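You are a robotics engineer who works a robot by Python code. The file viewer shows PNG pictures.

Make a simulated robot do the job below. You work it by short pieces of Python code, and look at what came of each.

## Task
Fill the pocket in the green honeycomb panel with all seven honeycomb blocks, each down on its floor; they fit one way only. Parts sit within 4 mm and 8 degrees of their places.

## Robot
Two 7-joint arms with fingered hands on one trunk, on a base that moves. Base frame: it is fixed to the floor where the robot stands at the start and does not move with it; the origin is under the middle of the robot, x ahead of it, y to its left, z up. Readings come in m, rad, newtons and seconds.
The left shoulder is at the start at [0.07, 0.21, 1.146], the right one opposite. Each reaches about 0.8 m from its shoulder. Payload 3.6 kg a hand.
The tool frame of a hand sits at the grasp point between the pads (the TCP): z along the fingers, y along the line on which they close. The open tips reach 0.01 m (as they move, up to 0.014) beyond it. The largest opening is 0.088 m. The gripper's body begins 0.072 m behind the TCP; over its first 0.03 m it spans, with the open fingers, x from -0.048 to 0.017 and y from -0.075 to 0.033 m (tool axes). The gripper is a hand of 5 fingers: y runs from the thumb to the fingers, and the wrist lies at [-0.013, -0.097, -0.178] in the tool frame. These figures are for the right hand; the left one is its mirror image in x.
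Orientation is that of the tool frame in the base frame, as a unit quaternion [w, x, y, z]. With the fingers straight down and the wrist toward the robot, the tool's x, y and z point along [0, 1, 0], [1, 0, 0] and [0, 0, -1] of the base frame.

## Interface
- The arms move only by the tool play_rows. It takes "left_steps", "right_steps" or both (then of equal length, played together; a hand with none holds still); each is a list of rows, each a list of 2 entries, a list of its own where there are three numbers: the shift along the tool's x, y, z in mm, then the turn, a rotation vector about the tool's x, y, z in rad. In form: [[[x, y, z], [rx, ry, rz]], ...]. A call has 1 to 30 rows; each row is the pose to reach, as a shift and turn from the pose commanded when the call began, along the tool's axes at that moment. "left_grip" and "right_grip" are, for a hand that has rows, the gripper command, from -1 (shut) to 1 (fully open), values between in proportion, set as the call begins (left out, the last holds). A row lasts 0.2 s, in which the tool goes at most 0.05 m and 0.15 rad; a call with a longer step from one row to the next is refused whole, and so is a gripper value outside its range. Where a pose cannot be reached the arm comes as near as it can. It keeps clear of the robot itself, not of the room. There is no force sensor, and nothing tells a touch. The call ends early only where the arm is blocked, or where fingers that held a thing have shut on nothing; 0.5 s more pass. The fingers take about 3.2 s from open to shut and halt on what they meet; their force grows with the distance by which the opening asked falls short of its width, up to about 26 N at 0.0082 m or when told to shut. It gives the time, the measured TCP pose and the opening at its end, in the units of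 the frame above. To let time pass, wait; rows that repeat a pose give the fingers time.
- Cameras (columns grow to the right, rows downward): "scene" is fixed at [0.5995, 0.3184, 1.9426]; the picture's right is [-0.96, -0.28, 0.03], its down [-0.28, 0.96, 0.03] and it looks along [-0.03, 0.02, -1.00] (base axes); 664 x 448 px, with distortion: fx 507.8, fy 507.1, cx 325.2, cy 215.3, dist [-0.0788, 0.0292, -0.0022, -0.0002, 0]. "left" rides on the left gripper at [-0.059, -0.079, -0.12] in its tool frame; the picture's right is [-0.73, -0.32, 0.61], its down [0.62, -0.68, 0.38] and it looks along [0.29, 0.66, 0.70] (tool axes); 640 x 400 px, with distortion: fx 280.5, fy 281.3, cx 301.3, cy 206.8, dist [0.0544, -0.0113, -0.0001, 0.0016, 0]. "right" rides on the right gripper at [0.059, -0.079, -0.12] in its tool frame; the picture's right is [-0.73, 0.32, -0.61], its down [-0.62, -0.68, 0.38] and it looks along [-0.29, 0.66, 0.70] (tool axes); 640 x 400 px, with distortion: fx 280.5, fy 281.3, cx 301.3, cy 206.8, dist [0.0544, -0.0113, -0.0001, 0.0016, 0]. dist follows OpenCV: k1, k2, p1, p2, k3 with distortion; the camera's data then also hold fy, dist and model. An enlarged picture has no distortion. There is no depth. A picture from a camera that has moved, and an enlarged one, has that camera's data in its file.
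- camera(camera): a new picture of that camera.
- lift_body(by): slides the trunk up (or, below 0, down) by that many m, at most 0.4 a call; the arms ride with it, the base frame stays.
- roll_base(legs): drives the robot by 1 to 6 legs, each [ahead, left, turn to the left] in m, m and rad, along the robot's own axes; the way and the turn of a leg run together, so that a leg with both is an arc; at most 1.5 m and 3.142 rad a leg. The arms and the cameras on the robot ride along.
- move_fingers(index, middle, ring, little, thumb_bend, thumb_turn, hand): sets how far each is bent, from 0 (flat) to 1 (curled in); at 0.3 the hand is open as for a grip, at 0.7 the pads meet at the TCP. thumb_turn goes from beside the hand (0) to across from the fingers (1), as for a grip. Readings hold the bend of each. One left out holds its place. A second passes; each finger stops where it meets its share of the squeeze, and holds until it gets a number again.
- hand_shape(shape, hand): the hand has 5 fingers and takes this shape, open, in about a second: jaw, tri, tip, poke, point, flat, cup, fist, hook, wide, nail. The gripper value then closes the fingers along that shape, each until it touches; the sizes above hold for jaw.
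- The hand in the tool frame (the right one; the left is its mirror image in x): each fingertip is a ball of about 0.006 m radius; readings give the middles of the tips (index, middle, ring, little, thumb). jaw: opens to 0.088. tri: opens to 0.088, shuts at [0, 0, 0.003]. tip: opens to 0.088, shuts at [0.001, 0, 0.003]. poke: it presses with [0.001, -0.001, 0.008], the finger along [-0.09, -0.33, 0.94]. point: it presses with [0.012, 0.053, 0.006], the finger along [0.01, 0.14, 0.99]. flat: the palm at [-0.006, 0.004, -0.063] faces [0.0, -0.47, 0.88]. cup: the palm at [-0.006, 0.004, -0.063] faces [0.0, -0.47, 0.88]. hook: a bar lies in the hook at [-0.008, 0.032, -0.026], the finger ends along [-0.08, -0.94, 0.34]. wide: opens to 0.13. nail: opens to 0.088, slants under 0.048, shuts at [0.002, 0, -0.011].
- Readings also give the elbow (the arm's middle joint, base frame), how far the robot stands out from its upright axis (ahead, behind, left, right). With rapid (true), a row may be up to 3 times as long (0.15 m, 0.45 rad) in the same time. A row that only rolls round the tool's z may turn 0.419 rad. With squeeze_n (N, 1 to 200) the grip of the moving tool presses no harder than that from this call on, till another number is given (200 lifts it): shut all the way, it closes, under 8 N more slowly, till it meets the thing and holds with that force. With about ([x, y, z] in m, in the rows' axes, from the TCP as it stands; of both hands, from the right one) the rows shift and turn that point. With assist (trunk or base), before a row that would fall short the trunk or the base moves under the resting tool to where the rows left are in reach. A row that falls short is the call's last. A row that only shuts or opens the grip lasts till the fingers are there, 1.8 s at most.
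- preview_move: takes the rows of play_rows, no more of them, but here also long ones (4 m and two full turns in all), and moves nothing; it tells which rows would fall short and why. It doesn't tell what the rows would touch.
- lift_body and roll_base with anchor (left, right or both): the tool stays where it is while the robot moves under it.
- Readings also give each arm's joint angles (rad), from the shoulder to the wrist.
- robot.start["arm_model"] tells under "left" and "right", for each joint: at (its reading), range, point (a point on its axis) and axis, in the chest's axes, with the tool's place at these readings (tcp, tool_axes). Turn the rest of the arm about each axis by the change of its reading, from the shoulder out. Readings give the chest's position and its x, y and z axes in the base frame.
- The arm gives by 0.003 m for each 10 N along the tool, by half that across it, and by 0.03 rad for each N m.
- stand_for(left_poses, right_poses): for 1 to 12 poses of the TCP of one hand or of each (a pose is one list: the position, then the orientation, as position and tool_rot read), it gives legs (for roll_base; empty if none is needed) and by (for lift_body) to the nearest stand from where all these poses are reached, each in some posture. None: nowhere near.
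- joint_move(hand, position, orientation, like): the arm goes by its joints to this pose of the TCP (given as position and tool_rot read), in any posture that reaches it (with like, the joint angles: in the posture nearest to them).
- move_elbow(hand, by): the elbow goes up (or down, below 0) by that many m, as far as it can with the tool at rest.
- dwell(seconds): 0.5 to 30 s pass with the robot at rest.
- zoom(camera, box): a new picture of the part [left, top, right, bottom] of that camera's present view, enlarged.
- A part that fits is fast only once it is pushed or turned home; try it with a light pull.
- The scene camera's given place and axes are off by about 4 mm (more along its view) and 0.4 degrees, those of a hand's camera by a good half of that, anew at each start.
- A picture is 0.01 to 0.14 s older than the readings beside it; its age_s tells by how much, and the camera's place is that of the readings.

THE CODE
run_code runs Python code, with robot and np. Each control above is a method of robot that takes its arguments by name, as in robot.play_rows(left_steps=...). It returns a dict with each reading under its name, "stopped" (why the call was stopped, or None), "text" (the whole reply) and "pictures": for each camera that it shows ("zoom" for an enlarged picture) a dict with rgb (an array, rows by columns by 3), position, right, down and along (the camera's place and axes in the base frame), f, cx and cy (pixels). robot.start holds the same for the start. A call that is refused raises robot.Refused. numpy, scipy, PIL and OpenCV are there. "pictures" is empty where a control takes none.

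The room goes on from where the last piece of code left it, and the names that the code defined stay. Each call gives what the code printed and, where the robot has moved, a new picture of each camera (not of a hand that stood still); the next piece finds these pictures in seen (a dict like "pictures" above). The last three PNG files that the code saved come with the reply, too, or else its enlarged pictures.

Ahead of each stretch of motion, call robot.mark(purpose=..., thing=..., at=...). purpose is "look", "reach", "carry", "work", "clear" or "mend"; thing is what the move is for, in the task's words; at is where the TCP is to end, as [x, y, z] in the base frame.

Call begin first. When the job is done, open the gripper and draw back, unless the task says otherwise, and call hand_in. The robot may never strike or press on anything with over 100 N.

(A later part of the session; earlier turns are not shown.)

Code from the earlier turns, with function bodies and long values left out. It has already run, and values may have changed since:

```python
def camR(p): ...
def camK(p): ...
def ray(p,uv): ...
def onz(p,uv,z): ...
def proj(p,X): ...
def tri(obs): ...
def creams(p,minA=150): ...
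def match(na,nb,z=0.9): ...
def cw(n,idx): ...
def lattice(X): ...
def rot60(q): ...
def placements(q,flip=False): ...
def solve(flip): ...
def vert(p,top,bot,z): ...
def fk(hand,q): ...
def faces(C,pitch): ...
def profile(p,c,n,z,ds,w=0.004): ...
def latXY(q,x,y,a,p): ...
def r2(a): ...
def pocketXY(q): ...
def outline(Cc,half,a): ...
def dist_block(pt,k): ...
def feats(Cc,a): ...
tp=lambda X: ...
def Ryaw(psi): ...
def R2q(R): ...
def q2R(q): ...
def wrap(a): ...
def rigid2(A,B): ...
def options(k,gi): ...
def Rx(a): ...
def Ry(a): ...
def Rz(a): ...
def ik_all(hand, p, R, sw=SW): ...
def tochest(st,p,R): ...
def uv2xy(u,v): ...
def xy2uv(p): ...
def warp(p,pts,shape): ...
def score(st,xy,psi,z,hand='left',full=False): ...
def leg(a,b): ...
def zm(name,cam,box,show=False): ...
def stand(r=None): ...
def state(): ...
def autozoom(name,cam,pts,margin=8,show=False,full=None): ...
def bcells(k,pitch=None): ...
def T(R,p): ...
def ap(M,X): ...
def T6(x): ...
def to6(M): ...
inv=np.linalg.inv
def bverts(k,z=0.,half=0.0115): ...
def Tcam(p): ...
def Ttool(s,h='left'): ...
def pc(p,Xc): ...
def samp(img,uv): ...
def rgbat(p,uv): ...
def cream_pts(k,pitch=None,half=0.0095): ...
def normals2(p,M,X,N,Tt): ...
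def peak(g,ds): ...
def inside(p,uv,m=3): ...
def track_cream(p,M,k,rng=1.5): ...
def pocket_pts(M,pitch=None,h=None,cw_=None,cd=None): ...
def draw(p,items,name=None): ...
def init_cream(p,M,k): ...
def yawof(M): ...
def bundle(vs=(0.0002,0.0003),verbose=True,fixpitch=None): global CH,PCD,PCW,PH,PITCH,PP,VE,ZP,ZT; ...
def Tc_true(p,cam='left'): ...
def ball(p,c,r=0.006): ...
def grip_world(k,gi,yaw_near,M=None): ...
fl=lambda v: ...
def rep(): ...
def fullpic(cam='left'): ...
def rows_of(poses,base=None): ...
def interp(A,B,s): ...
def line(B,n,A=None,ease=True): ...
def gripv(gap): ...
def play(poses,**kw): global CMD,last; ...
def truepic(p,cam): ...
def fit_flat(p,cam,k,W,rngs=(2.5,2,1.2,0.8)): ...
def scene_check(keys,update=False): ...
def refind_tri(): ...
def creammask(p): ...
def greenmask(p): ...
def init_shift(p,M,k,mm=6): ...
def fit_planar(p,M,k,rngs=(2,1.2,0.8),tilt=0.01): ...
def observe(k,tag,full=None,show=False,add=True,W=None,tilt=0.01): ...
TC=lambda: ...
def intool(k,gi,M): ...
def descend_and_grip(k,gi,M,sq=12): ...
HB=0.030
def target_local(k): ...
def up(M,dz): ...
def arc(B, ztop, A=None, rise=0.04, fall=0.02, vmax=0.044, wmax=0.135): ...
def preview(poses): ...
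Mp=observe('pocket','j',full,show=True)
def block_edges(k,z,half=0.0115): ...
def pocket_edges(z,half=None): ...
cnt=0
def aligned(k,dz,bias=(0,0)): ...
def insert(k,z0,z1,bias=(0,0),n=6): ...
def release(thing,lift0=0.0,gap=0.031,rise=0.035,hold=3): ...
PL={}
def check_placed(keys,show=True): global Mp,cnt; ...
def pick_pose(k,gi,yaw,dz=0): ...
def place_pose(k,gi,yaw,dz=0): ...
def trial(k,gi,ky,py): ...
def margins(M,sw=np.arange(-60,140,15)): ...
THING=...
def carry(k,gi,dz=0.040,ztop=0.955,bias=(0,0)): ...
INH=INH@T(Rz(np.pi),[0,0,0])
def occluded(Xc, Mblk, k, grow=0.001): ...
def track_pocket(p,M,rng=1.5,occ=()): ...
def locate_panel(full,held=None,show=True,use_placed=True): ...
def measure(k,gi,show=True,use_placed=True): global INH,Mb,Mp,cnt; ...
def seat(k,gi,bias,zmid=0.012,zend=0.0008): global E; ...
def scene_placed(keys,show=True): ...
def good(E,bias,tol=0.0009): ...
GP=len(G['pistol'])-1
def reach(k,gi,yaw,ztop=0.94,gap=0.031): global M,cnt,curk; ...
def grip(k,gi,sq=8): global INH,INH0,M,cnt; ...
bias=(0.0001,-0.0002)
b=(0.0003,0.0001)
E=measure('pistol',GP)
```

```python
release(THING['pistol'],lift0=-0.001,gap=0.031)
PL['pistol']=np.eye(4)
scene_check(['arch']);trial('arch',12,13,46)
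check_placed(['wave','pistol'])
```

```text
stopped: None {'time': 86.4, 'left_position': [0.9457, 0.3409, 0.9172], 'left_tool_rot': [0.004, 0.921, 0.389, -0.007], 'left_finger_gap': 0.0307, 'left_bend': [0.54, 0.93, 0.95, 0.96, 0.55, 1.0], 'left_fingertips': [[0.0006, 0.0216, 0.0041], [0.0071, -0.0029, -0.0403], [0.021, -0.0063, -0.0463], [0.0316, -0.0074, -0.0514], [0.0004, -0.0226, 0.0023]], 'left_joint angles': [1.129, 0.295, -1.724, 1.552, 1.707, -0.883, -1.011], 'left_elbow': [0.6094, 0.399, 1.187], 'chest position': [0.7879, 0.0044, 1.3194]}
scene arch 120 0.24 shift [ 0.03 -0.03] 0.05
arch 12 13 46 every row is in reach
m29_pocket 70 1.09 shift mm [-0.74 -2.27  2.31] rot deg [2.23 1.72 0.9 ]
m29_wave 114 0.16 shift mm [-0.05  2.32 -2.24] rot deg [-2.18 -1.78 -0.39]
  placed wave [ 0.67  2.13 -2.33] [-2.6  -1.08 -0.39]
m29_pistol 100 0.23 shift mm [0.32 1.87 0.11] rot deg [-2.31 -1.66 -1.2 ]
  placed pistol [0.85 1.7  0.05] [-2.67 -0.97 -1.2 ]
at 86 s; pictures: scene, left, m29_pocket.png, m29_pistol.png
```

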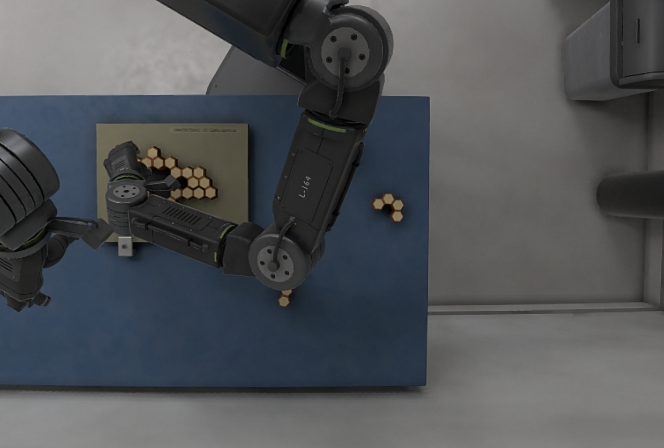

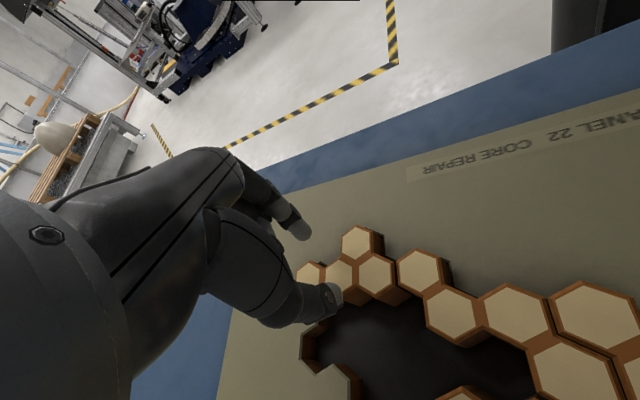

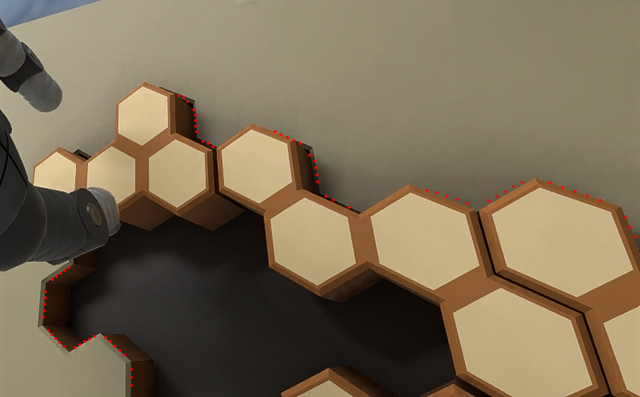

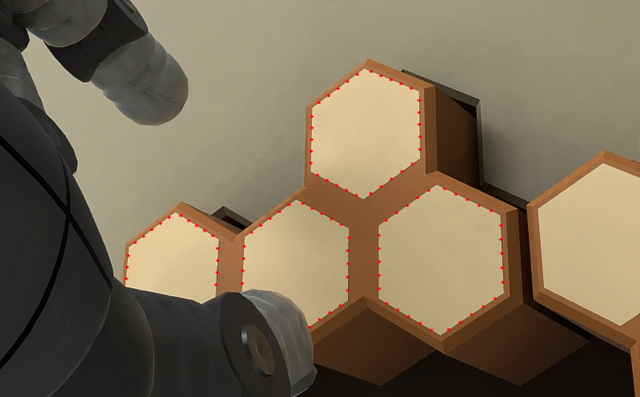

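```python
def check_placed(keys,show=False):
    global cnt,Mp
    cnt+=1;full=fullpic();Mp=locate_panel(full,None,show);out={}
    for k in keys:
        M=observe(k,f'm{cnt}',full,add=False,W=Tc_true(full)@Mp@target_local(k),tilt=0.03)
        E=inv(Mp@target_local(k))@M;print('  placed',k,(E[:3,3]*1000).round(2),np.degrees(to6(E)[3:]).round(2));out[k]=E
    return out
scene_placed(['wave'],False);del PL['pistol']
o=check_placed(['wave','pistol'])
if abs(o['pistol'][2,3])<0.0008:
    reach('arch',12,13,gap=0.029)
    scene_placed(['tri','wave','worm','pistol'])
```

```text
pocket edges 76 median px 2.31
  scene placed wave 115 0.27 [ 0.05 -0.07] 0.5
panel fit {('pocket', 0): (36, 0.61), ('tri', 1): (38, 0.19), ('wave', 2): (114, 0.2), ('worm', 3): (3, 0.27)} corr [ 0.23 -0.47  0.43  0.05  1.03 -1.11]
m30_wave 114 0.16 shift mm [ 0.04 -0.03 -0.05] rot deg [ 0.12 -0.17  0.5 ]
  placed wave [ 0.03 -0.04 -0.05] [ 0.07 -0.19  0.5 ]
m30_pistol 99 0.24 shift mm [ 0.49  0.66 -0.02] rot deg [-0.03 -0.07 -0.31]
  placed pistol [ 0.65  0.5  -0.02] [-0.05 -0.06 -0.31]
stopped: None {'time': 90.7, 'left_position': [0.4138, 0.2928, 0.9022], 'left_tool_rot': [0.0, 0.618, 0.786, 0.001], 'left_finger_gap': 0.0299, 'left_bend': [0.56, 0.93, 0.95, 0.96, 0.55, 1.0], 'left_fingertips': [[0.0007, 0.0207, 0.0043], [0.0071, -0.0029, -0.0403], [0.021, -0.0063, -0.0463], [0.0316, -0.0074, -0.0514], [0.0004, -0.0226, 0.0023]], 'left_joint angles': [1.326, 1.908, -2.306, 1.868, 2.468, -0.583, -2.014], 'left_elbow': [0.2919, 0.1139, 1.3224], 'chest position': [0.7852, 0.0031, 1.3197]}
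m31_arch 98 0.2 shift mm [-0.52 -0.52 -1.6 ] rot deg [0.11 0.11 0.05]
grip point in tool [-0.76  0.67 22.49] axis [-0.0019  1.      0.0024] up [-0.0001  0.0024 -1.    ]
pocket edges 99 median px 0.47
  scene placed tri 90 0.27 [ 0.4  -0.23] 0.23
  scene placed wave 120 0.25 [ 0.05 -0.06] 0.55
  scene placed worm 120 0.31 [0.18 0.6 ] 0.21
  scene placed pistol 120 0.34 [0.59 0.48] -0.38
at 91 s; pictures: scene, left, m31_arch.png, sp.png
```

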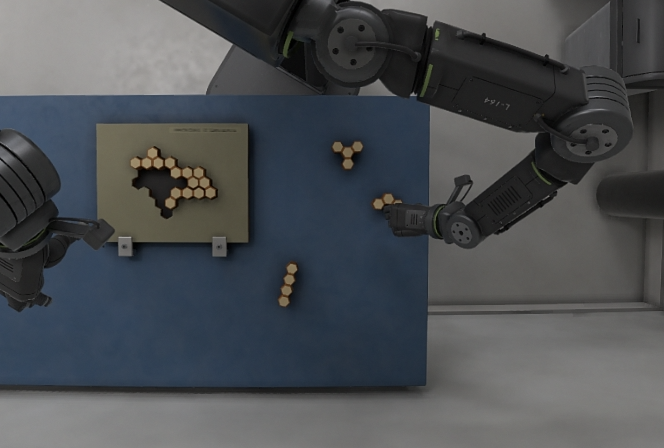

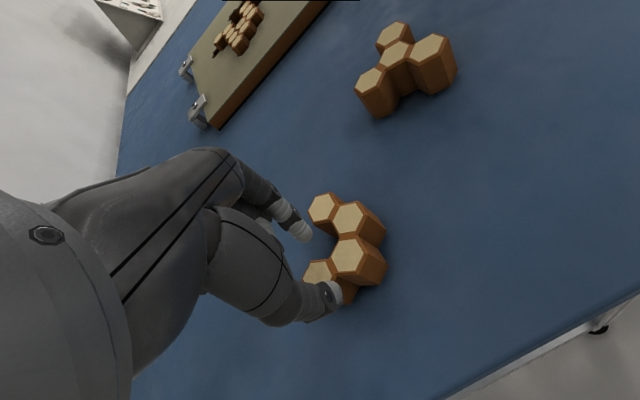

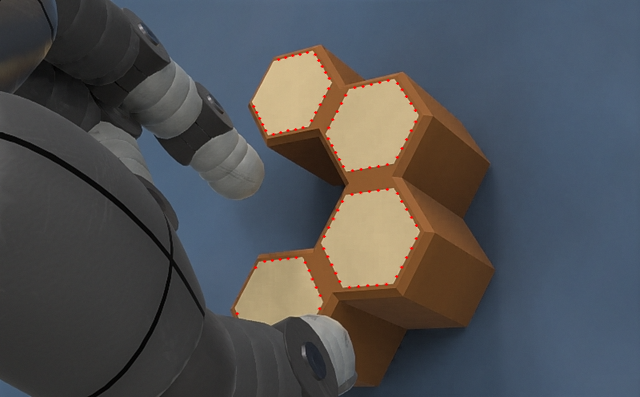

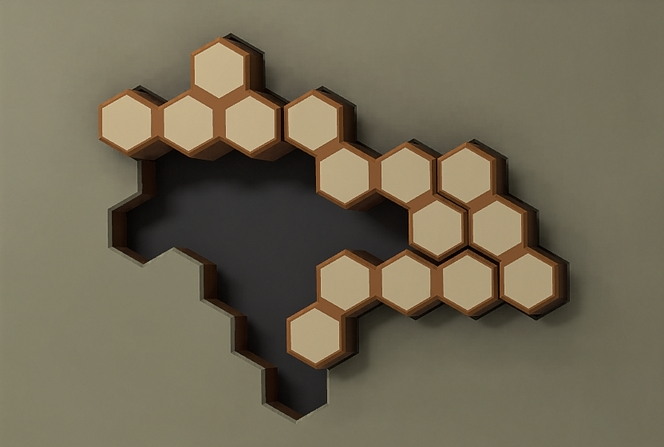

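```python
GRIP=np.array([-0.0003,-0.0008,-0.003])
trial('arch',12,13,46)
grip('arch',12)
```

```text
arch 12 13 46 every row is in reach
grip point in tool [-0.76  0.67 22.49] axis [-0.0019  1.      0.0024] up [-0.0001  0.0024 -1.    ]
stopped: None {'time': 92.0, 'left_position': [0.4164, 0.292, 0.8762], 'left_tool_rot': [0.0, 0.618, 0.786, 0.001], 'left_finger_gap': 0.0299, 'left_bend': [0.56, 0.93, 0.95, 0.96, 0.55, 1.0], 'left_fingertips': [[0.0007, 0.0207, 0.0043], [0.0071, -0.0029, -0.0403], [0.021, -0.0063, -0.0463], [0.0316, -0.0074, -0.0514], [0.0004, -0.0226, 0.0023]], 'left_joint angles': [1.431, 1.84, -2.475, 1.803, 2.569, -0.536, -2.122], 'left_elbow': [0.2942, 0.1315, 1.3084], 'chest position': [0.7852, 0.0033, 1.3197]}
m32_arch 90 0.19 shift mm [-0.13 -0.35 -0.9 ] rot deg [ 0.09  0.08 -0.1 ]
grip point in tool [ 0.7  -0.83 -3.2 ] axis [-0.0022  1.      0.003 ] up [ 0.0004  0.003  -1.    ]
stopped: None {'time': 93.6, 'left_position': [0.4165, 0.2921, 0.8763], 'left_tool_rot': [0.0, 0.618, 0.786, 0.001], 'left_finger_gap': 0.008, 'left_bend': [0.66, 0.97, 0.98, 0.99, 0.63, 1.0], 'left_fingertips': [[-0.002, 0.0083, 0.004], [0.0066, -0.003, -0.0446], [0.0206, -0.0066, -0.0494], [0.0294, -0.0072, -0.0548], [-0.0004, -0.0151, 0.003]], 'left_joint angles': [1.431, 1.84, -2.473, 1.805, 2.569, -0.536, -2.122], 'left_elbow': [0.2942, 0.1315, 1.3084], 'chest position': [0.7852, 0.0033, 1.3197]}
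m33_arch 92 0.23 shift mm [-1.39 -3.02 -0.8 ] rot deg [ 0.17  0.14 -4.13]
grip point in tool [-0.54 -2.09 -3.22] axis [-0.0723  0.9974  0.0035] up [-0.0007  0.0035 -1.    ]
at 94 s; pictures: scene, left, m33_arch.png
```

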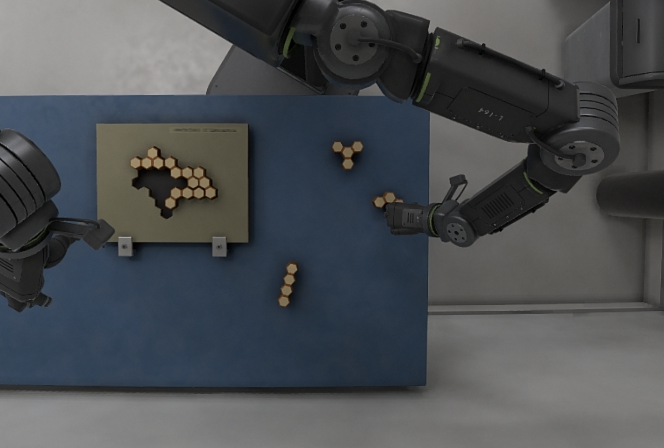

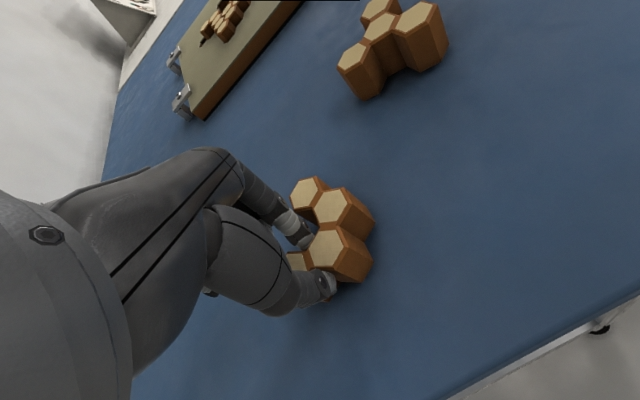

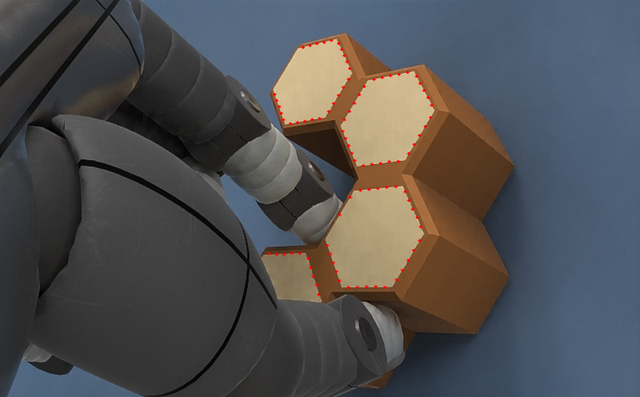

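```python
bias=(0.0002,0.0001)
INH=interp(INH0,INH,0.4)
E=carry('arch',12,dz=0.039,bias=bias)
if E is not None: good(E,bias)
```

```text
rows 19 yaw 47.86950477962706
stopped: None {'time': 98.2, 'left_position': [0.9208, 0.3691, 0.9207], 'left_tool_rot': [0.001, 0.358, 0.934, 0.002], 'left_finger_gap': 0.0092, 'left_bend': [0.66, 0.99, 1.0, 1.0, 0.63, 1.0], 'left_fingertips': [[-0.0015, 0.0077, 0.0037], [0.0069, -0.001, -0.0469], [0.021, -0.0043, -0.0527], [0.0312, -0.0054, -0.0581], [-0.0016, -0.0147, 0.0031]], 'left_joint angles': [0.963, 0.408, -1.723, 1.986, 0.264, -1.248, 1.318], 'left_elbow': [0.5654, 0.3775, 1.1496], 'chest position': [0.7869, 0.0058, 1.3191]}
m34_arch 93 0.2 shift mm [ 0.15 -0.91 -0.76] rot deg [1.67 2.85 1.91]
grip point in tool [-1.04 -2.22 -3.16] axis [0.0032 0.9999 0.0158] up [-0.0564  0.0159 -0.9983]
panel fit {('pocket', 0): (21, 1.96), ('pocket', 1): (14, 2.09), ('wave', 3): (70, 0.24), ('worm', 4): (56, 0.27), ('pistol', 5): (119, 0.28)} corr [-0.28 -0.3   0.13  0.1  -0.11  0.69]
block vs target: top [ 0.31 -1.68 38.97] bottom [-0.78 -0.38 39.02] deg [2.51 2.04 1.98]
worst bottom-edge error mm 2.32
at 98 s; pictures: scene, left, m34_pocket.png, m34_arch.png
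```

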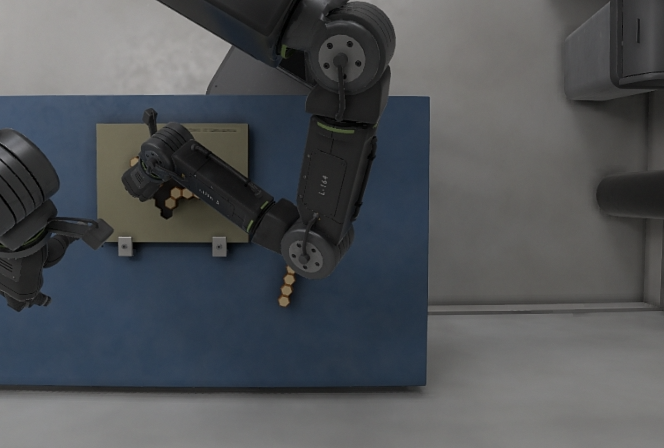

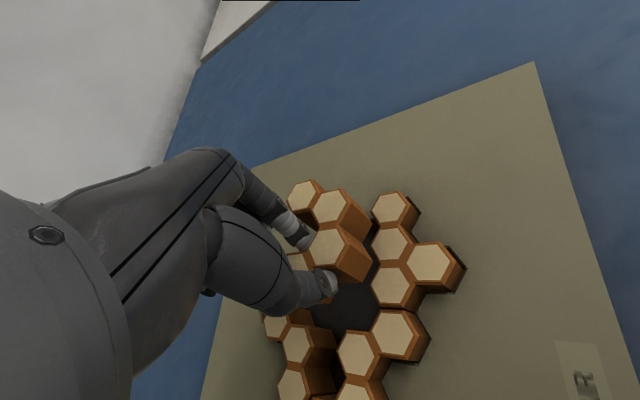

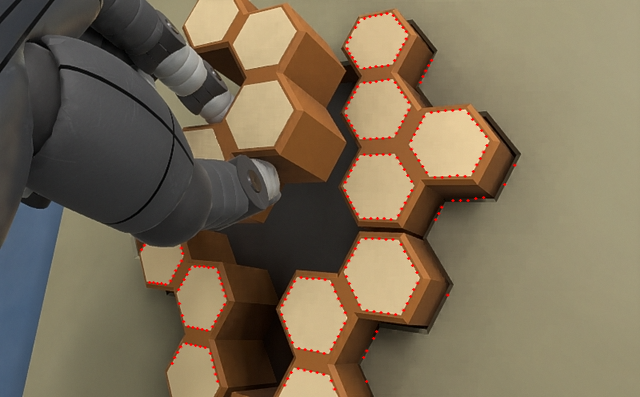

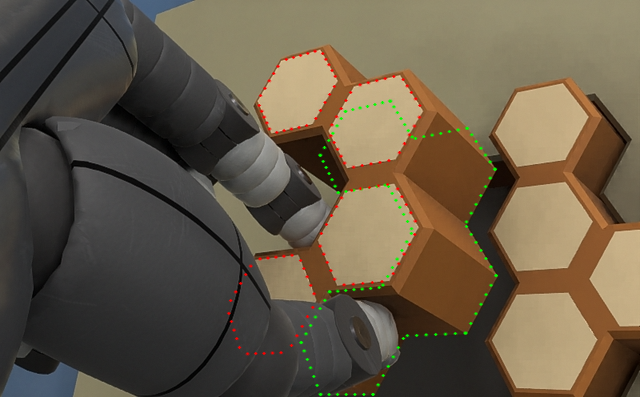

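```python
play(line(aligned('arch',0.0328,bias),3))
E=measure('arch',12)
if good(E,bias,0.0012): seat('arch',12,bias,zend=0.001)
```

```text
stopped: None {'time': 99.2, 'left_position': [0.9201, 0.3707, 0.9139], 'left_tool_rot': [0.028, 0.375, 0.926, -0.006], 'left_finger_gap': 0.0106, 'left_bend': [0.66, 0.99, 1.0, 1.0, 0.62, 1.0], 'left_fingertips': [[-0.0015, 0.0077, 0.0037], [0.0069, -0.001, -0.0469], [0.021, -0.0043, -0.0527], [0.0301, -0.0059, -0.0568], [0.0, -0.0153, 0.0021]], 'left_joint angles': [0.955, 0.447, -1.717, 1.967, 0.278, -1.131, 1.295], 'left_elbow': [0.5548, 0.375, 1.15], 'chest position': [0.7868, 0.0059, 1.3191]}
m35_arch 93 0.21 shift mm [ 0.02 -0.25 -0.07] rot deg [-0.97  1.13 -1.71]
grip point in tool [-0.79 -2.1  -3.53] axis [-0.0251  0.9987  0.0434] up [-0.0593  0.0419 -0.9974]
panel fit {('pocket', 0): (21, 1.9), ('pocket', 1): (9, 1.77), ('wave', 3): (68, 0.24), ('worm', 4): (59, 0.28), ('pistol', 5): (118, 0.26)} corr [ 0.69  0.01 -0.64 -0.77  0.71 -1.23]
block vs target: top [ 0.64  0.9  32.67] bottom [-0.23  0.49 32.69] deg [-0.8   1.66 -1.8 ]
worst bottom-edge error mm 1.54
at 99 s; pictures: scene, left, m35_pocket.png, m35_arch.png
```

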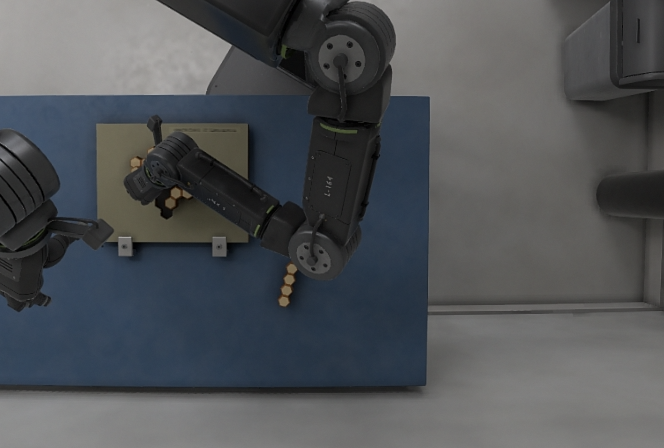

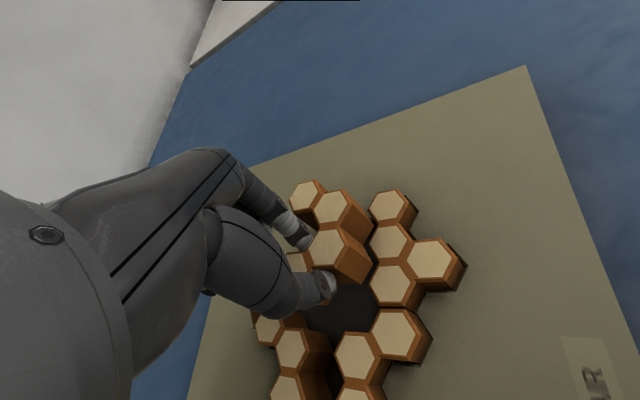

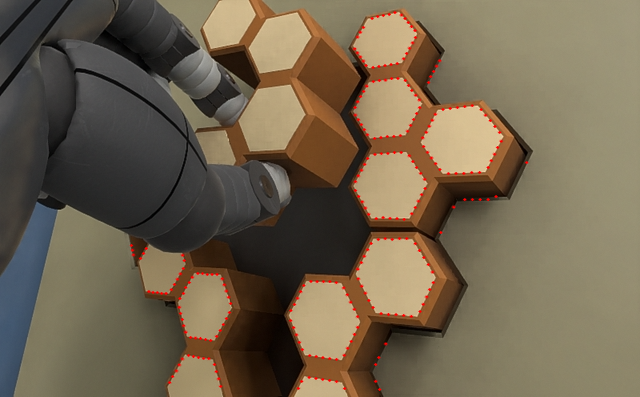

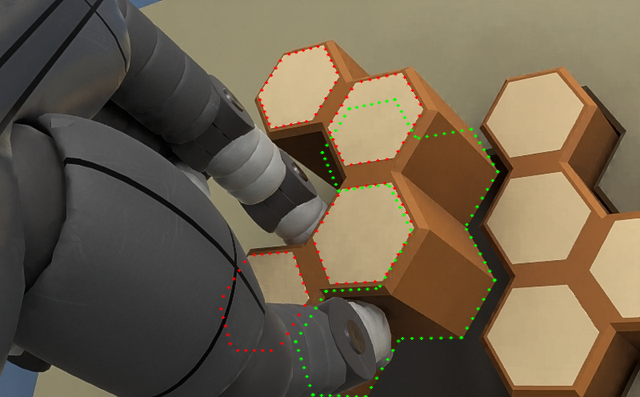

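```python
b=(0.0003,0.0004)
play([aligned('arch',z,b) for z in (0.0325,0.031,0.027,0.022,0.0188)])
E=measure('arch',12)
if good(E,bias,0.0013) and np.abs(to6(E)[3:5]).max()<np.radians(1.2):
    b=tuple(0.7*np.array(bias)+0.3*E[:2,3])
    play([aligned('arch',z,b) for z in (0.0175,0.014,0.008,0.003,0.001)]);E=measure('arch',12)
```

```text
stopped: None {'time': 100.7, 'left_position': [0.9217, 0.3703, 0.8997], 'left_tool_rot': [0.035, 0.362, 0.932, 0.01], 'left_finger_gap': 0.0106, 'left_bend': [0.66, 0.99, 1.0, 1.0, 0.62, 1.0], 'left_fingertips': [[-0.0015, 0.0077, 0.0037], [0.0069, -0.001, -0.0469], [0.021, -0.0043, -0.0527], [0.0301, -0.0059, -0.0568], [0.0, -0.0153, 0.0021]], 'left_joint angles': [0.916, 0.442, -1.74, 1.937, 0.178, -1.117, 1.356], 'left_elbow': [0.5545, 0.369, 1.1408], 'chest position': [0.7876, 0.0042, 1.3211]}
m36_arch 92 0.21 shift mm [ 0.06  0.05 -0.11] rot deg [ 0.01  0.02 -0.  ]
grip point in tool [-0.79 -2.03 -3.42] axis [-0.0252  0.9987  0.0435] up [-0.0597  0.0419 -0.9973]
panel fit {('pocket', 0): (19, 1.95), ('pocket', 1): (14, 2.44), ('wave', 3): (67, 0.27), ('worm', 4): (54, 0.24), ('pistol', 5): (113, 0.31)} corr [-0.25 -0.32  0.65 -0.06  0.23  0.26]
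block vs target: top [ 0.23  0.73 18.36] bottom [ 0.27  0.83 18.36] deg [ 0.19 -0.08 -0.07]
worst bottom-edge error mm 0.78
stopped: None {'time': 102.1, 'left_position': [0.9214, 0.3691, 0.8822], 'left_tool_rot': [0.038, 0.361, 0.932, 0.005], 'left_finger_gap': 0.0106, 'left_bend': [0.66, 0.99, 1.0, 1.0, 0.62, 1.0], 'left_fingertips': [[-0.0015, 0.0077, 0.0037], [0.0069, -0.001, -0.0469], [0.021, -0.0043, -0.0527], [0.0301, -0.0059, -0.0568], [0.0, -0.0153, 0.0021]], 'left_joint angles': [0.885, 0.433, -1.744, 1.885, 0.154, -1.073, 1.36], 'left_elbow': [0.5584, 0.362, 1.13], 'chest position': [0.7877, 0.0042, 1.3211]}
m37_arch 92 0.2 shift mm [-0.01 -0.04  0.03] rot deg [-0.05  0.   -0.01]
grip point in tool [-0.81 -2.06 -3.45] axis [-0.0252  0.9987  0.0442] up [-0.0591  0.0426 -0.9973]
panel fit {('pocket', 0): (30, 1.76), ('pocket', 1): (17, 2.55), ('wave', 3): (66, 0.24), ('worm', 4): (51, 0.28), ('pistol', 5): (110, 0.31)} corr [-0.2  -0.33  0.36 -0.53  0.13  0.84]
block vs target: top [0.73 0.1  1.04] bottom [ 0.78 -0.11  1.04] deg [-0.4  -0.09 -0.09]
at 102 s; pictures: scene, left, m36_arch.png, m37_pocket.png, m37_arch.png
```

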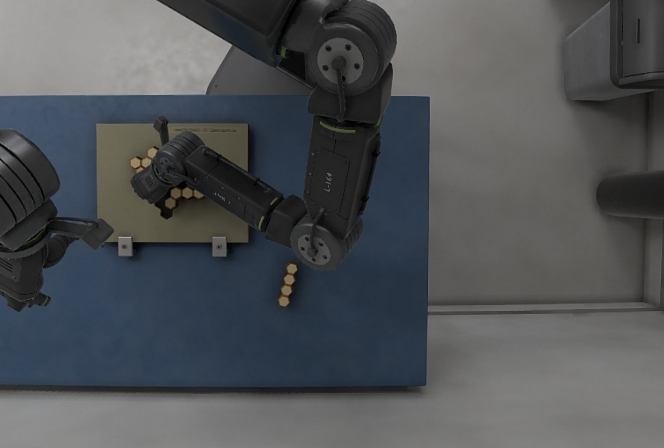

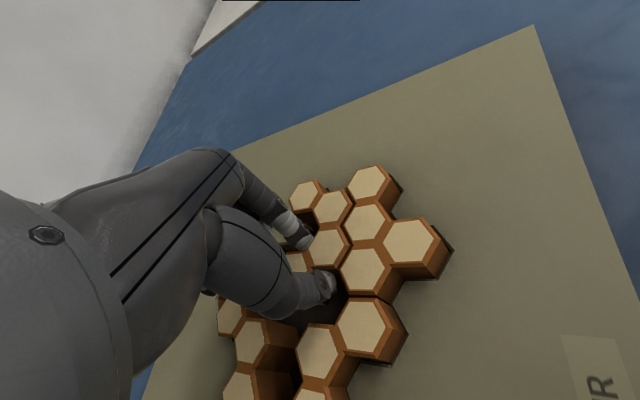

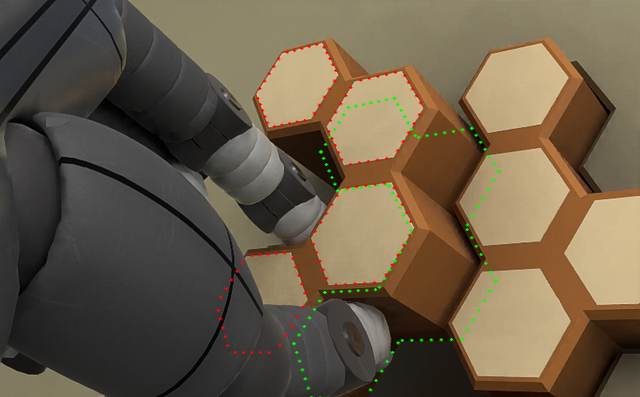

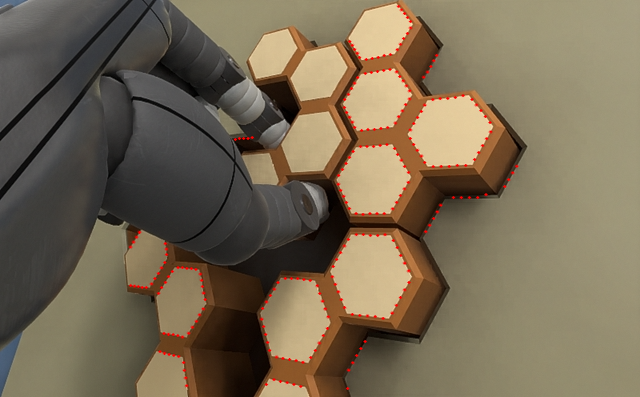

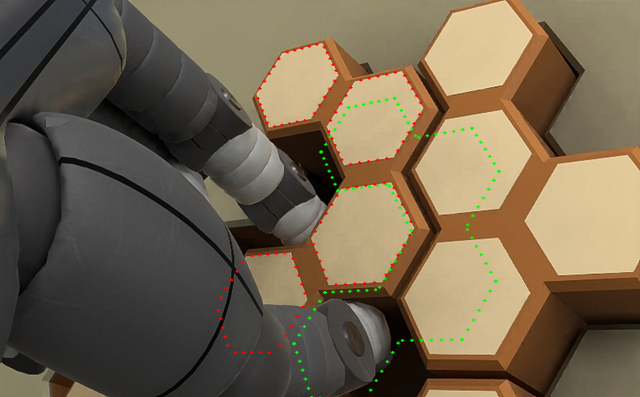

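```python
release(THING['arch'],lift0=-0.0005,gap=0.022)
o=check_placed(['arch']);scene_check(['bar'])
if abs(o['arch'][2,3])<0.0008:
    reach('bar',7,2,gap=0.029)
    scene_placed(['tri','wave','worm','pistol','arch'])
```

```text
stopped: None {'time': 104.7, 'left_position': [0.9215, 0.3691, 0.9175], 'left_tool_rot': [0.038, 0.361, 0.932, 0.006], 'left_finger_gap': 0.0235, 'left_bend': [0.59, 0.93, 0.95, 0.97, 0.6, 1.0], 'left_fingertips': [[0.0011, 0.0173, 0.0034], [0.0062, -0.004, -0.0399], [0.0208, -0.0057, -0.0473], [0.0305, -0.0073, -0.0513], [-0.0003, -0.0181, 0.0027]], 'left_joint angles': [0.942, 0.45, -1.724, 1.986, 0.22, -1.15, 1.349], 'left_elbow': [0.5542, 0.3732, 1.1472], 'chest position': [0.7877, 0.0042, 1.3211]}
panel fit {('pocket', 0): (41, 1.57), ('wave', 2): (67, 0.23), ('worm', 3): (57, 0.31), ('pistol', 4): (119, 0.31)} corr [ 0.59  0.58  0.24 -0.95  0.5   1.04]
m38_arch 93 0.2 shift mm [ 0.67  0.33 -0.05] rot deg [ 0.14  0.11 -0.16]
  placed arch [ 0.73  0.13 -0.05] [ 0.17  0.06 -0.16]
scene bar 120 0.23 shift [ 0.   -0.07] -0.02
stopped: None {'time': 108.1, 'left_position': [0.5927, 0.5069, 0.9029], 'left_tool_rot': [0.002, 0.693, 0.721, -0.001], 'left_finger_gap': 0.0288, 'left_bend': [0.57, 0.93, 0.95, 0.97, 0.58, 1.0], 'left_fingertips': [[-0.0002, 0.0195, 0.0031], [0.0077, -0.0029, -0.0404], [0.0208, -0.0057, -0.0473], [0.0305, -0.0073, -0.0513], [-0.0005, -0.0213, 0.0015]], 'left_joint angles': [1.239, 1.162, -1.92, 1.534, 2.292, -0.634, -1.473], 'left_elbow': [0.3672, 0.3221, 1.26], 'chest position': [0.7846, 0.0044, 1.3212]}
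m39_bar 76 0.19 shift mm [-0.32 -0.59 -1.08] rot deg [ 0.05  0.01 -0.03]
grip point in tool [-0.21  0.16 23.8 ] axis [0.0031 1.     0.0029] up [-0.0031  0.0029 -1.    ]
pocket edges 80 median px 0.66
  scene placed tri 90 0.3 [ 0.42 -0.22] 0.21
  scene placed wave 120 0.28 [ 0.07 -0.06] 0.57
  scene placed worm 120 0.31 [0.16 0.6 ] 0.19
  scene placed pistol 120 0.32 [0.58 0.45] -0.2
  scene placed arch 120 0.36 [0.74 0.07] -0.13
at 108 s; pictures: scene, left, m39_bar.png, sp.png
```

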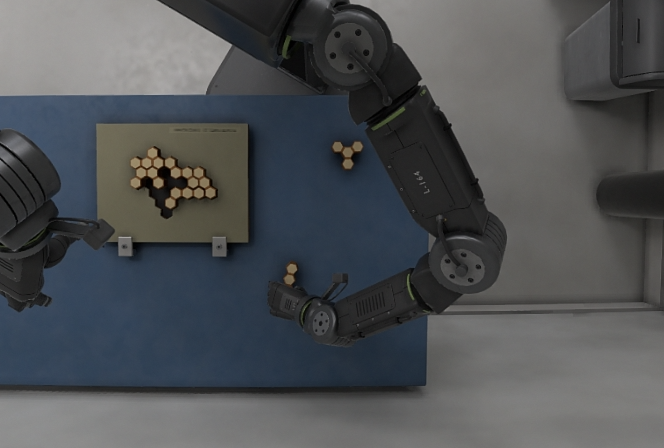

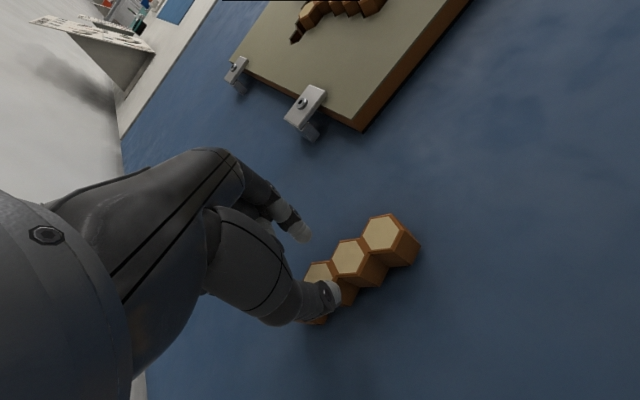

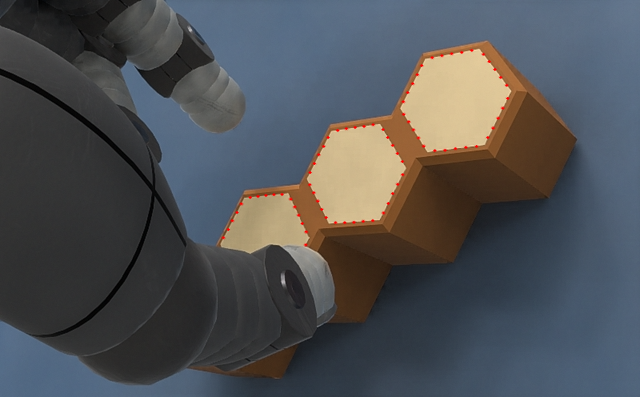

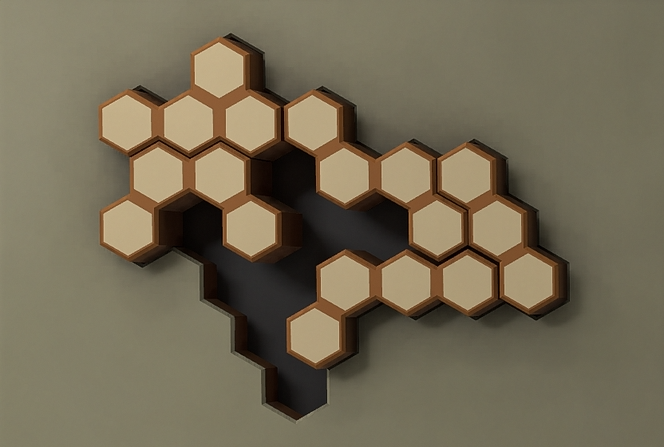

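```python
GRIP=np.array([-0.0003,-0.001,-0.0028]);bias=(0.0003,0.0002)
if grip('bar',7) and abs(INH[2,2])>0.997:
    INH=interp(INH0,INH,0.3);E=carry('bar',7,dz=0.039,bias=bias)
    if E is not None: good(E,bias)
```

```text
grip point in tool [-0.21  0.16 23.8 ] axis [0.0031 1.     0.0029] up [-0.0031  0.0029 -1.    ]
stopped: None {'time': 109.5, 'left_position': [0.5938, 0.5088, 0.8763], 'left_tool_rot': [-0.001, 0.691, 0.722, 0.0], 'left_finger_gap': 0.0288, 'left_bend': [0.57, 0.93, 0.95, 0.97, 0.58, 1.0], 'left_fingertips': [[-0.0002, 0.0195, 0.0031], [0.0077, -0.0029, -0.0404], [0.0208, -0.0057, -0.0473], [0.0305, -0.0073, -0.0513], [-0.0005, -0.0213, 0.0015]], 'left_joint angles': [1.182, 1.114, -1.925, 1.466, 2.36, -0.595, -1.559], 'left_elbow': [0.3794, 0.3262, 1.248], 'chest position': [0.7846, 0.0045, 1.3209]}
m40_bar 70 0.21 shift mm [ 0.39 -1.69 -1.08] rot deg [ 0.03 -0.03  0.1 ]
grip point in tool [-0.6  -0.36 -2.76] axis [-0.0019  1.      0.0008] up [-0.0002  0.0008 -1.    ]
stopped: None {'time': 111.4, 'left_position': [0.5941, 0.509, 0.8761], 'left_tool_rot': [0.001, 0.692, 0.722, 0.0], 'left_finger_gap': 0.0119, 'left_bend': [0.65, 0.98, 0.99, 1.0, 0.64, 1.0], 'left_fingertips': [[-0.0008, 0.0103, 0.0031], [0.0069, -0.0035, -0.046], [0.02, -0.0059, -0.0522], [0.0308, -0.0058, -0.0569], [-0.0001, -0.0118, 0.0023]], 'left_joint angles': [1.18, 1.112, -1.923, 1.463, 2.361, -0.599, -1.56], 'left_elbow': [0.3821, 0.3271, 1.2486], 'chest position': [0.7847, 0.0046, 1.3209]}
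m41_bar 65 0.23 shift mm [ 1.    0.22 -0.2 ] rot deg [ 0.21  0.65 -1.55]
grip point in tool [-0.5   0.32 -3.02] axis [-0.027   0.9995  0.0142] up [-0.0042  0.0141 -0.9999]
rows 15 yaw 46.674547102011104
stopped: None {'time': 114.9, 'left_position': [0.9096, 0.4087, 0.9208], 'left_tool_rot': [0.001, 0.369, 0.929, 0.0], 'left_finger_gap': 0.012, 'left_bend': [0.65, 1.0, 1.0, 1.0, 0.64, 1.0], 'left_fingertips': [[-0.0008, 0.0103, 0.0031], [0.0079, -0.0015, -0.049], [0.021, -0.004, -0.055], [0.0313, -0.0035, -0.0589], [-0.0001, -0.0118, 0.0023]], 'left_joint angles': [1.031, 0.469, -1.728, 1.922, 0.347, -1.11, 1.251], 'left_elbow': [0.5524, 0.3843, 1.1673], 'chest position': [0.7866, 0.0051, 1.3195]}
m42_bar 66 0.23 shift mm [0.39 0.51 0.22] rot deg [-0.88  0.53 -0.84]
grip point in tool [-0.5   0.48 -3.05] axis [-0.0241  0.9995  0.0222] up [ 0.0023  0.0222 -0.9998]
panel fit {('pocket', 0): (14, 1.28), ('pocket', 1): (3, 0.6), ('wave', 3): (60, 0.29), ('worm', 4): (70, 0.29), ('pistol', 5): (120, 0.22), ('arch', 6): (105, 0.25)} corr [-0.13 -0.23 -0.19  0.94 -0.31  1.21]
block vs target: top [ 2.    0.79 39.77] bottom [ 1.53  0.37 39.77] deg [-0.79  0.89 -0.77]
worst bottom-edge error mm 1.87
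at 115 s; pictures: scene, left, m41_bar.png, m42_pocket.png, m42_bar.png
```

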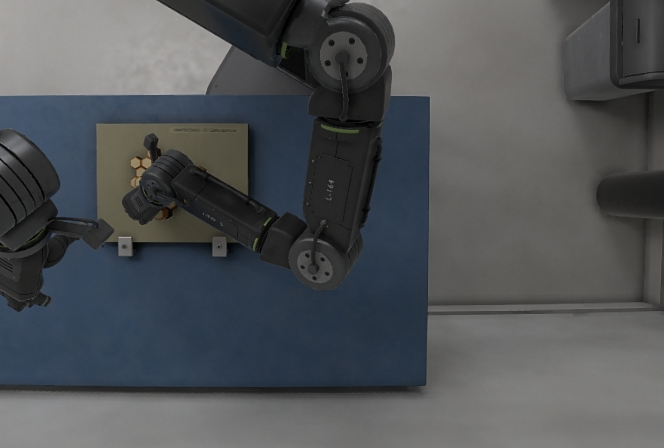

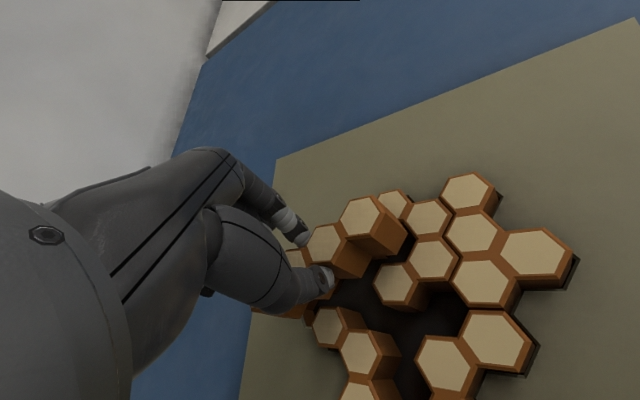

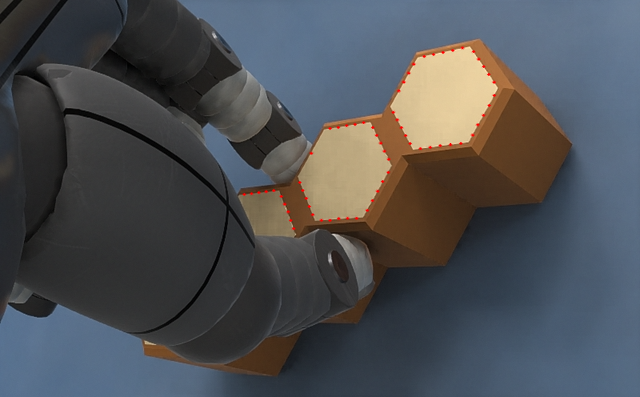

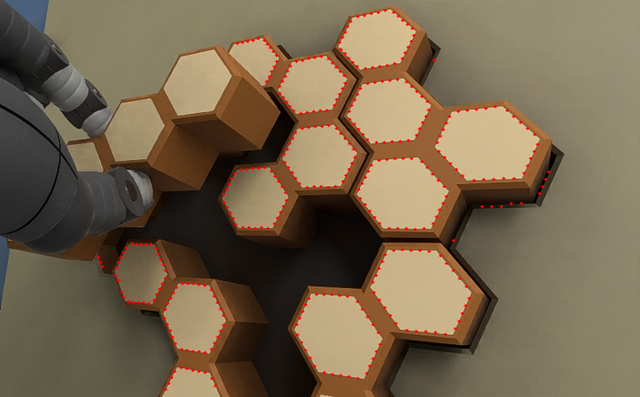

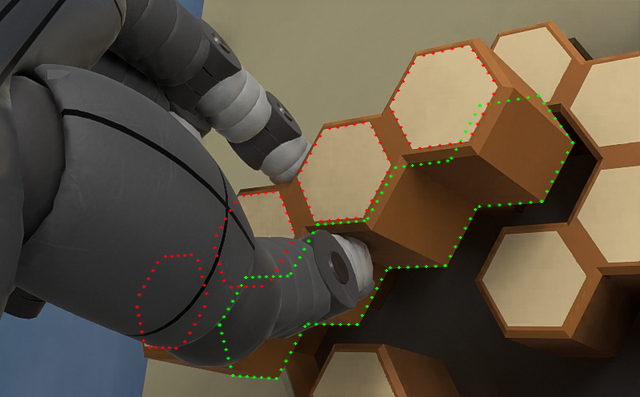

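```python
def toward(bias,g=0.7): return tuple(g*np.array(bias)+(1-g)*(ap(E,[0,0,-HB])[:2]))
def level(): return np.abs(to6(E)[3:5]).max()<np.radians(1.2)
play(line(aligned('bar',0.0325,bias),2))
E=measure('bar',7)
if good(E,bias,0.0013) and level():
    b=toward(bias);play([aligned('bar',z,b) for z in (0.0315,0.028,0.023,0.0188)]);E=measure('bar',7)
    if good(E,bias,0.0013) and level() and E[2,3]<0.0205:
        b=toward(bias);play([aligned('bar',z,b) for z in (0.0175,0.014,0.008,0.003,0.0012)]);E=measure('bar',7)
```

```text
stopped: None {'time': 115.7, 'left_position': [0.9066, 0.408, 0.9131], 'left_tool_rot': [0.004, 0.363, 0.932, 0.013], 'left_finger_gap': 0.0126, 'left_bend': [0.65, 1.0, 1.0, 1.0, 0.64, 1.0], 'left_fingertips': [[-0.0008, 0.0103, 0.0031], [0.0079, -0.0015, -0.049], [0.0211, -0.0031, -0.0547], [0.0313, -0.0035, -0.0589], [-0.0008, -0.0119, 0.0026]], 'left_joint angles': [1.002, 0.476, -1.731, 1.92, 0.284, -1.107, 1.278], 'left_elbow': [0.5487, 0.3789, 1.1627], 'chest position': [0.7865, 0.005, 1.3195]}
m43_bar 65 0.2 shift mm [ 0.23 -0.06  0.23] rot deg [-0.7   0.32  1.19]
grip point in tool [-0.71  0.59 -3.28] axis [-0.0033  0.9994  0.0349] up [ 0.0064  0.0349 -0.9994]
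panel fit {('pocket', 0): (10, 1.45), ('wave', 3): (60, 0.25), ('worm', 4): (72, 0.26), ('pistol', 5): (120, 0.22), ('arch', 6): (103, 0.28)} corr [ 0.51 -0.96 -0.53 -0.77 -1.93 -1.34]
block vs target: top [-0.19  0.27 32.81] bottom [-0.31 -0.   32.81] deg [-0.53  0.24  1.04]
worst bottom-edge error mm 1.51
at 116 s; pictures: scene, left, m43_pocket.png, m43_bar.png
```

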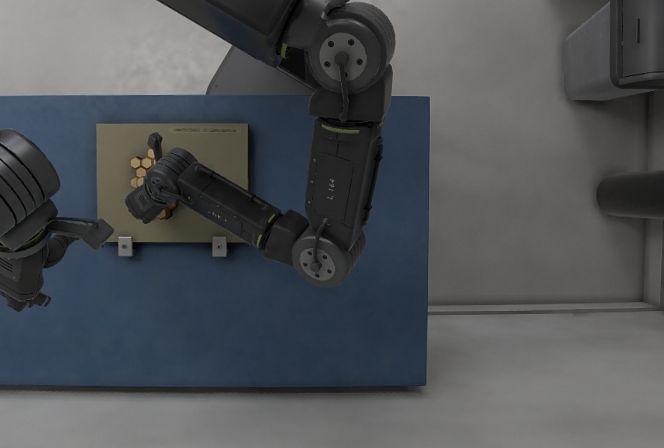

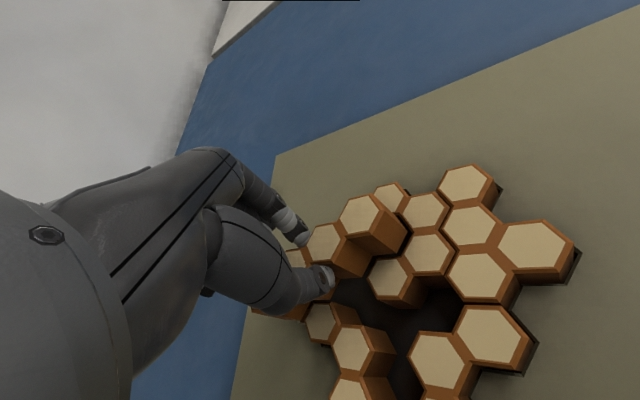

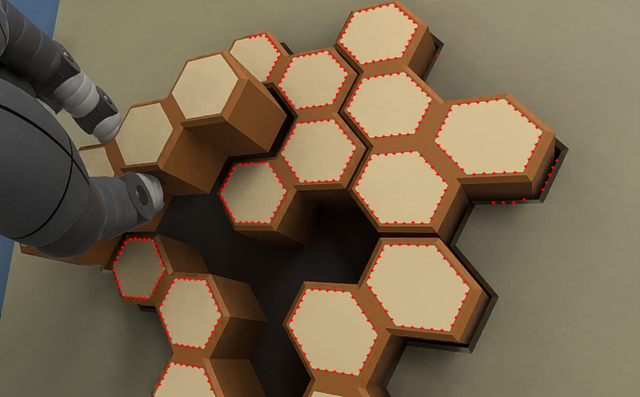

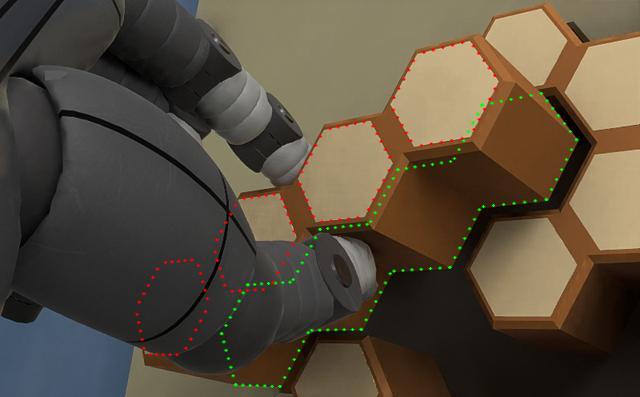

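```python
b=toward(bias,0.85);play([aligned('bar',z,b) for z in (0.0322,0.0305,0.027,0.022,0.0188)]);E=measure('bar',7)
if good(E,bias,0.0014) and level() and E[2,3]<0.0205:
    b=toward(bias);play([aligned('bar',z,b) for z in (0.0175,0.014,0.008,0.003,0.0012)]);E=measure('bar',7)
```

```text
stopped: None {'time': 117.1, 'left_position': [0.9074, 0.408, 0.9005], 'left_tool_rot': [0.001, 0.371, 0.929, 0.015], 'left_finger_gap': 0.0126, 'left_bend': [0.65, 1.0, 1.0, 1.0, 0.64, 1.0], 'left_fingertips': [[-0.0008, 0.0103, 0.0031], [0.0079, -0.0015, -0.049], [0.0211, -0.0031, -0.0547], [0.0313, -0.0035, -0.0589], [-0.0008, -0.0119, 0.0026]], 'left_joint angles': [0.977, 0.468, -1.742, 1.885, 0.251, -1.073, 1.269], 'left_elbow': [0.5521, 0.3768, 1.1569], 'chest position': [0.7866, 0.005, 1.3195]}
m44_bar 65 0.22 shift mm [ 0.03 -0.03 -0.01] rot deg [-0.11  0.12  0.06]
grip point in tool [-0.75  0.59 -3.27] axis [-0.0024  0.9993  0.0378] up [ 0.0062  0.0378 -0.9993]
panel fit {('pocket', 0): (12, 1.78), ('wave', 3): (60, 0.27), ('worm', 4): (62, 0.48), ('pistol', 5): (118, 0.28), ('arch', 6): (100, 0.36)} corr [-0.02  0.46 -0.01 -1.17  0.28 -1.35]
block vs target: top [ 0.11 -0.62 18.75] bottom [-0.13 -0.61 18.75] deg [0.02 0.47 0.03]
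worst bottom-edge error mm 0.95
stopped: None {'time': 118.5, 'left_position': [0.9085, 0.4091, 0.8821], 'left_tool_rot': [0.005, 0.372, 0.928, 0.017], 'left_finger_gap': 0.0126, 'left_bend': [0.65, 1.0, 1.0, 1.0, 0.64, 1.0], 'left_fingertips': [[-0.0008, 0.0103, 0.0031], [0.0079, -0.0015, -0.049], [0.0211, -0.0031, -0.0547], [0.0313, -0.0035, -0.0589], [-0.0008, -0.0119, 0.0026]], 'left_joint angles': [0.96, 0.456, -1.766, 1.834, 0.215, -1.028, 1.297], 'left_elbow': [0.5538, 0.374, 1.1512], 'chest position': [0.7864, 0.005, 1.319]}
m45_bar 65 0.21 shift mm [ 0.01 -0.04 -0.04] rot deg [ 0.33  0.63 -0.05]
grip point in tool [-0.78  0.57 -3.23] axis [-0.0032  0.9991  0.0413] up [-0.0057  0.0413 -0.9991]
panel fit {('pocket', 0): (13, 1.84), ('wave', 3): (60, 0.32), ('worm', 4): (54, 0.44), ('pistol', 5): (114, 0.28), ('arch', 6): (108, 0.4)} corr [-0.03 -0.21  0.49 -1.34  0.59 -1.51]
block vs target: top [ 1.23 -0.22  1.32] bottom [ 0.97 -0.01  1.32] deg [ 0.39  0.5  -0.01]
at 118 s; pictures: scene, left, m44_bar.png, m45_pocket.png, m45_bar.png
```

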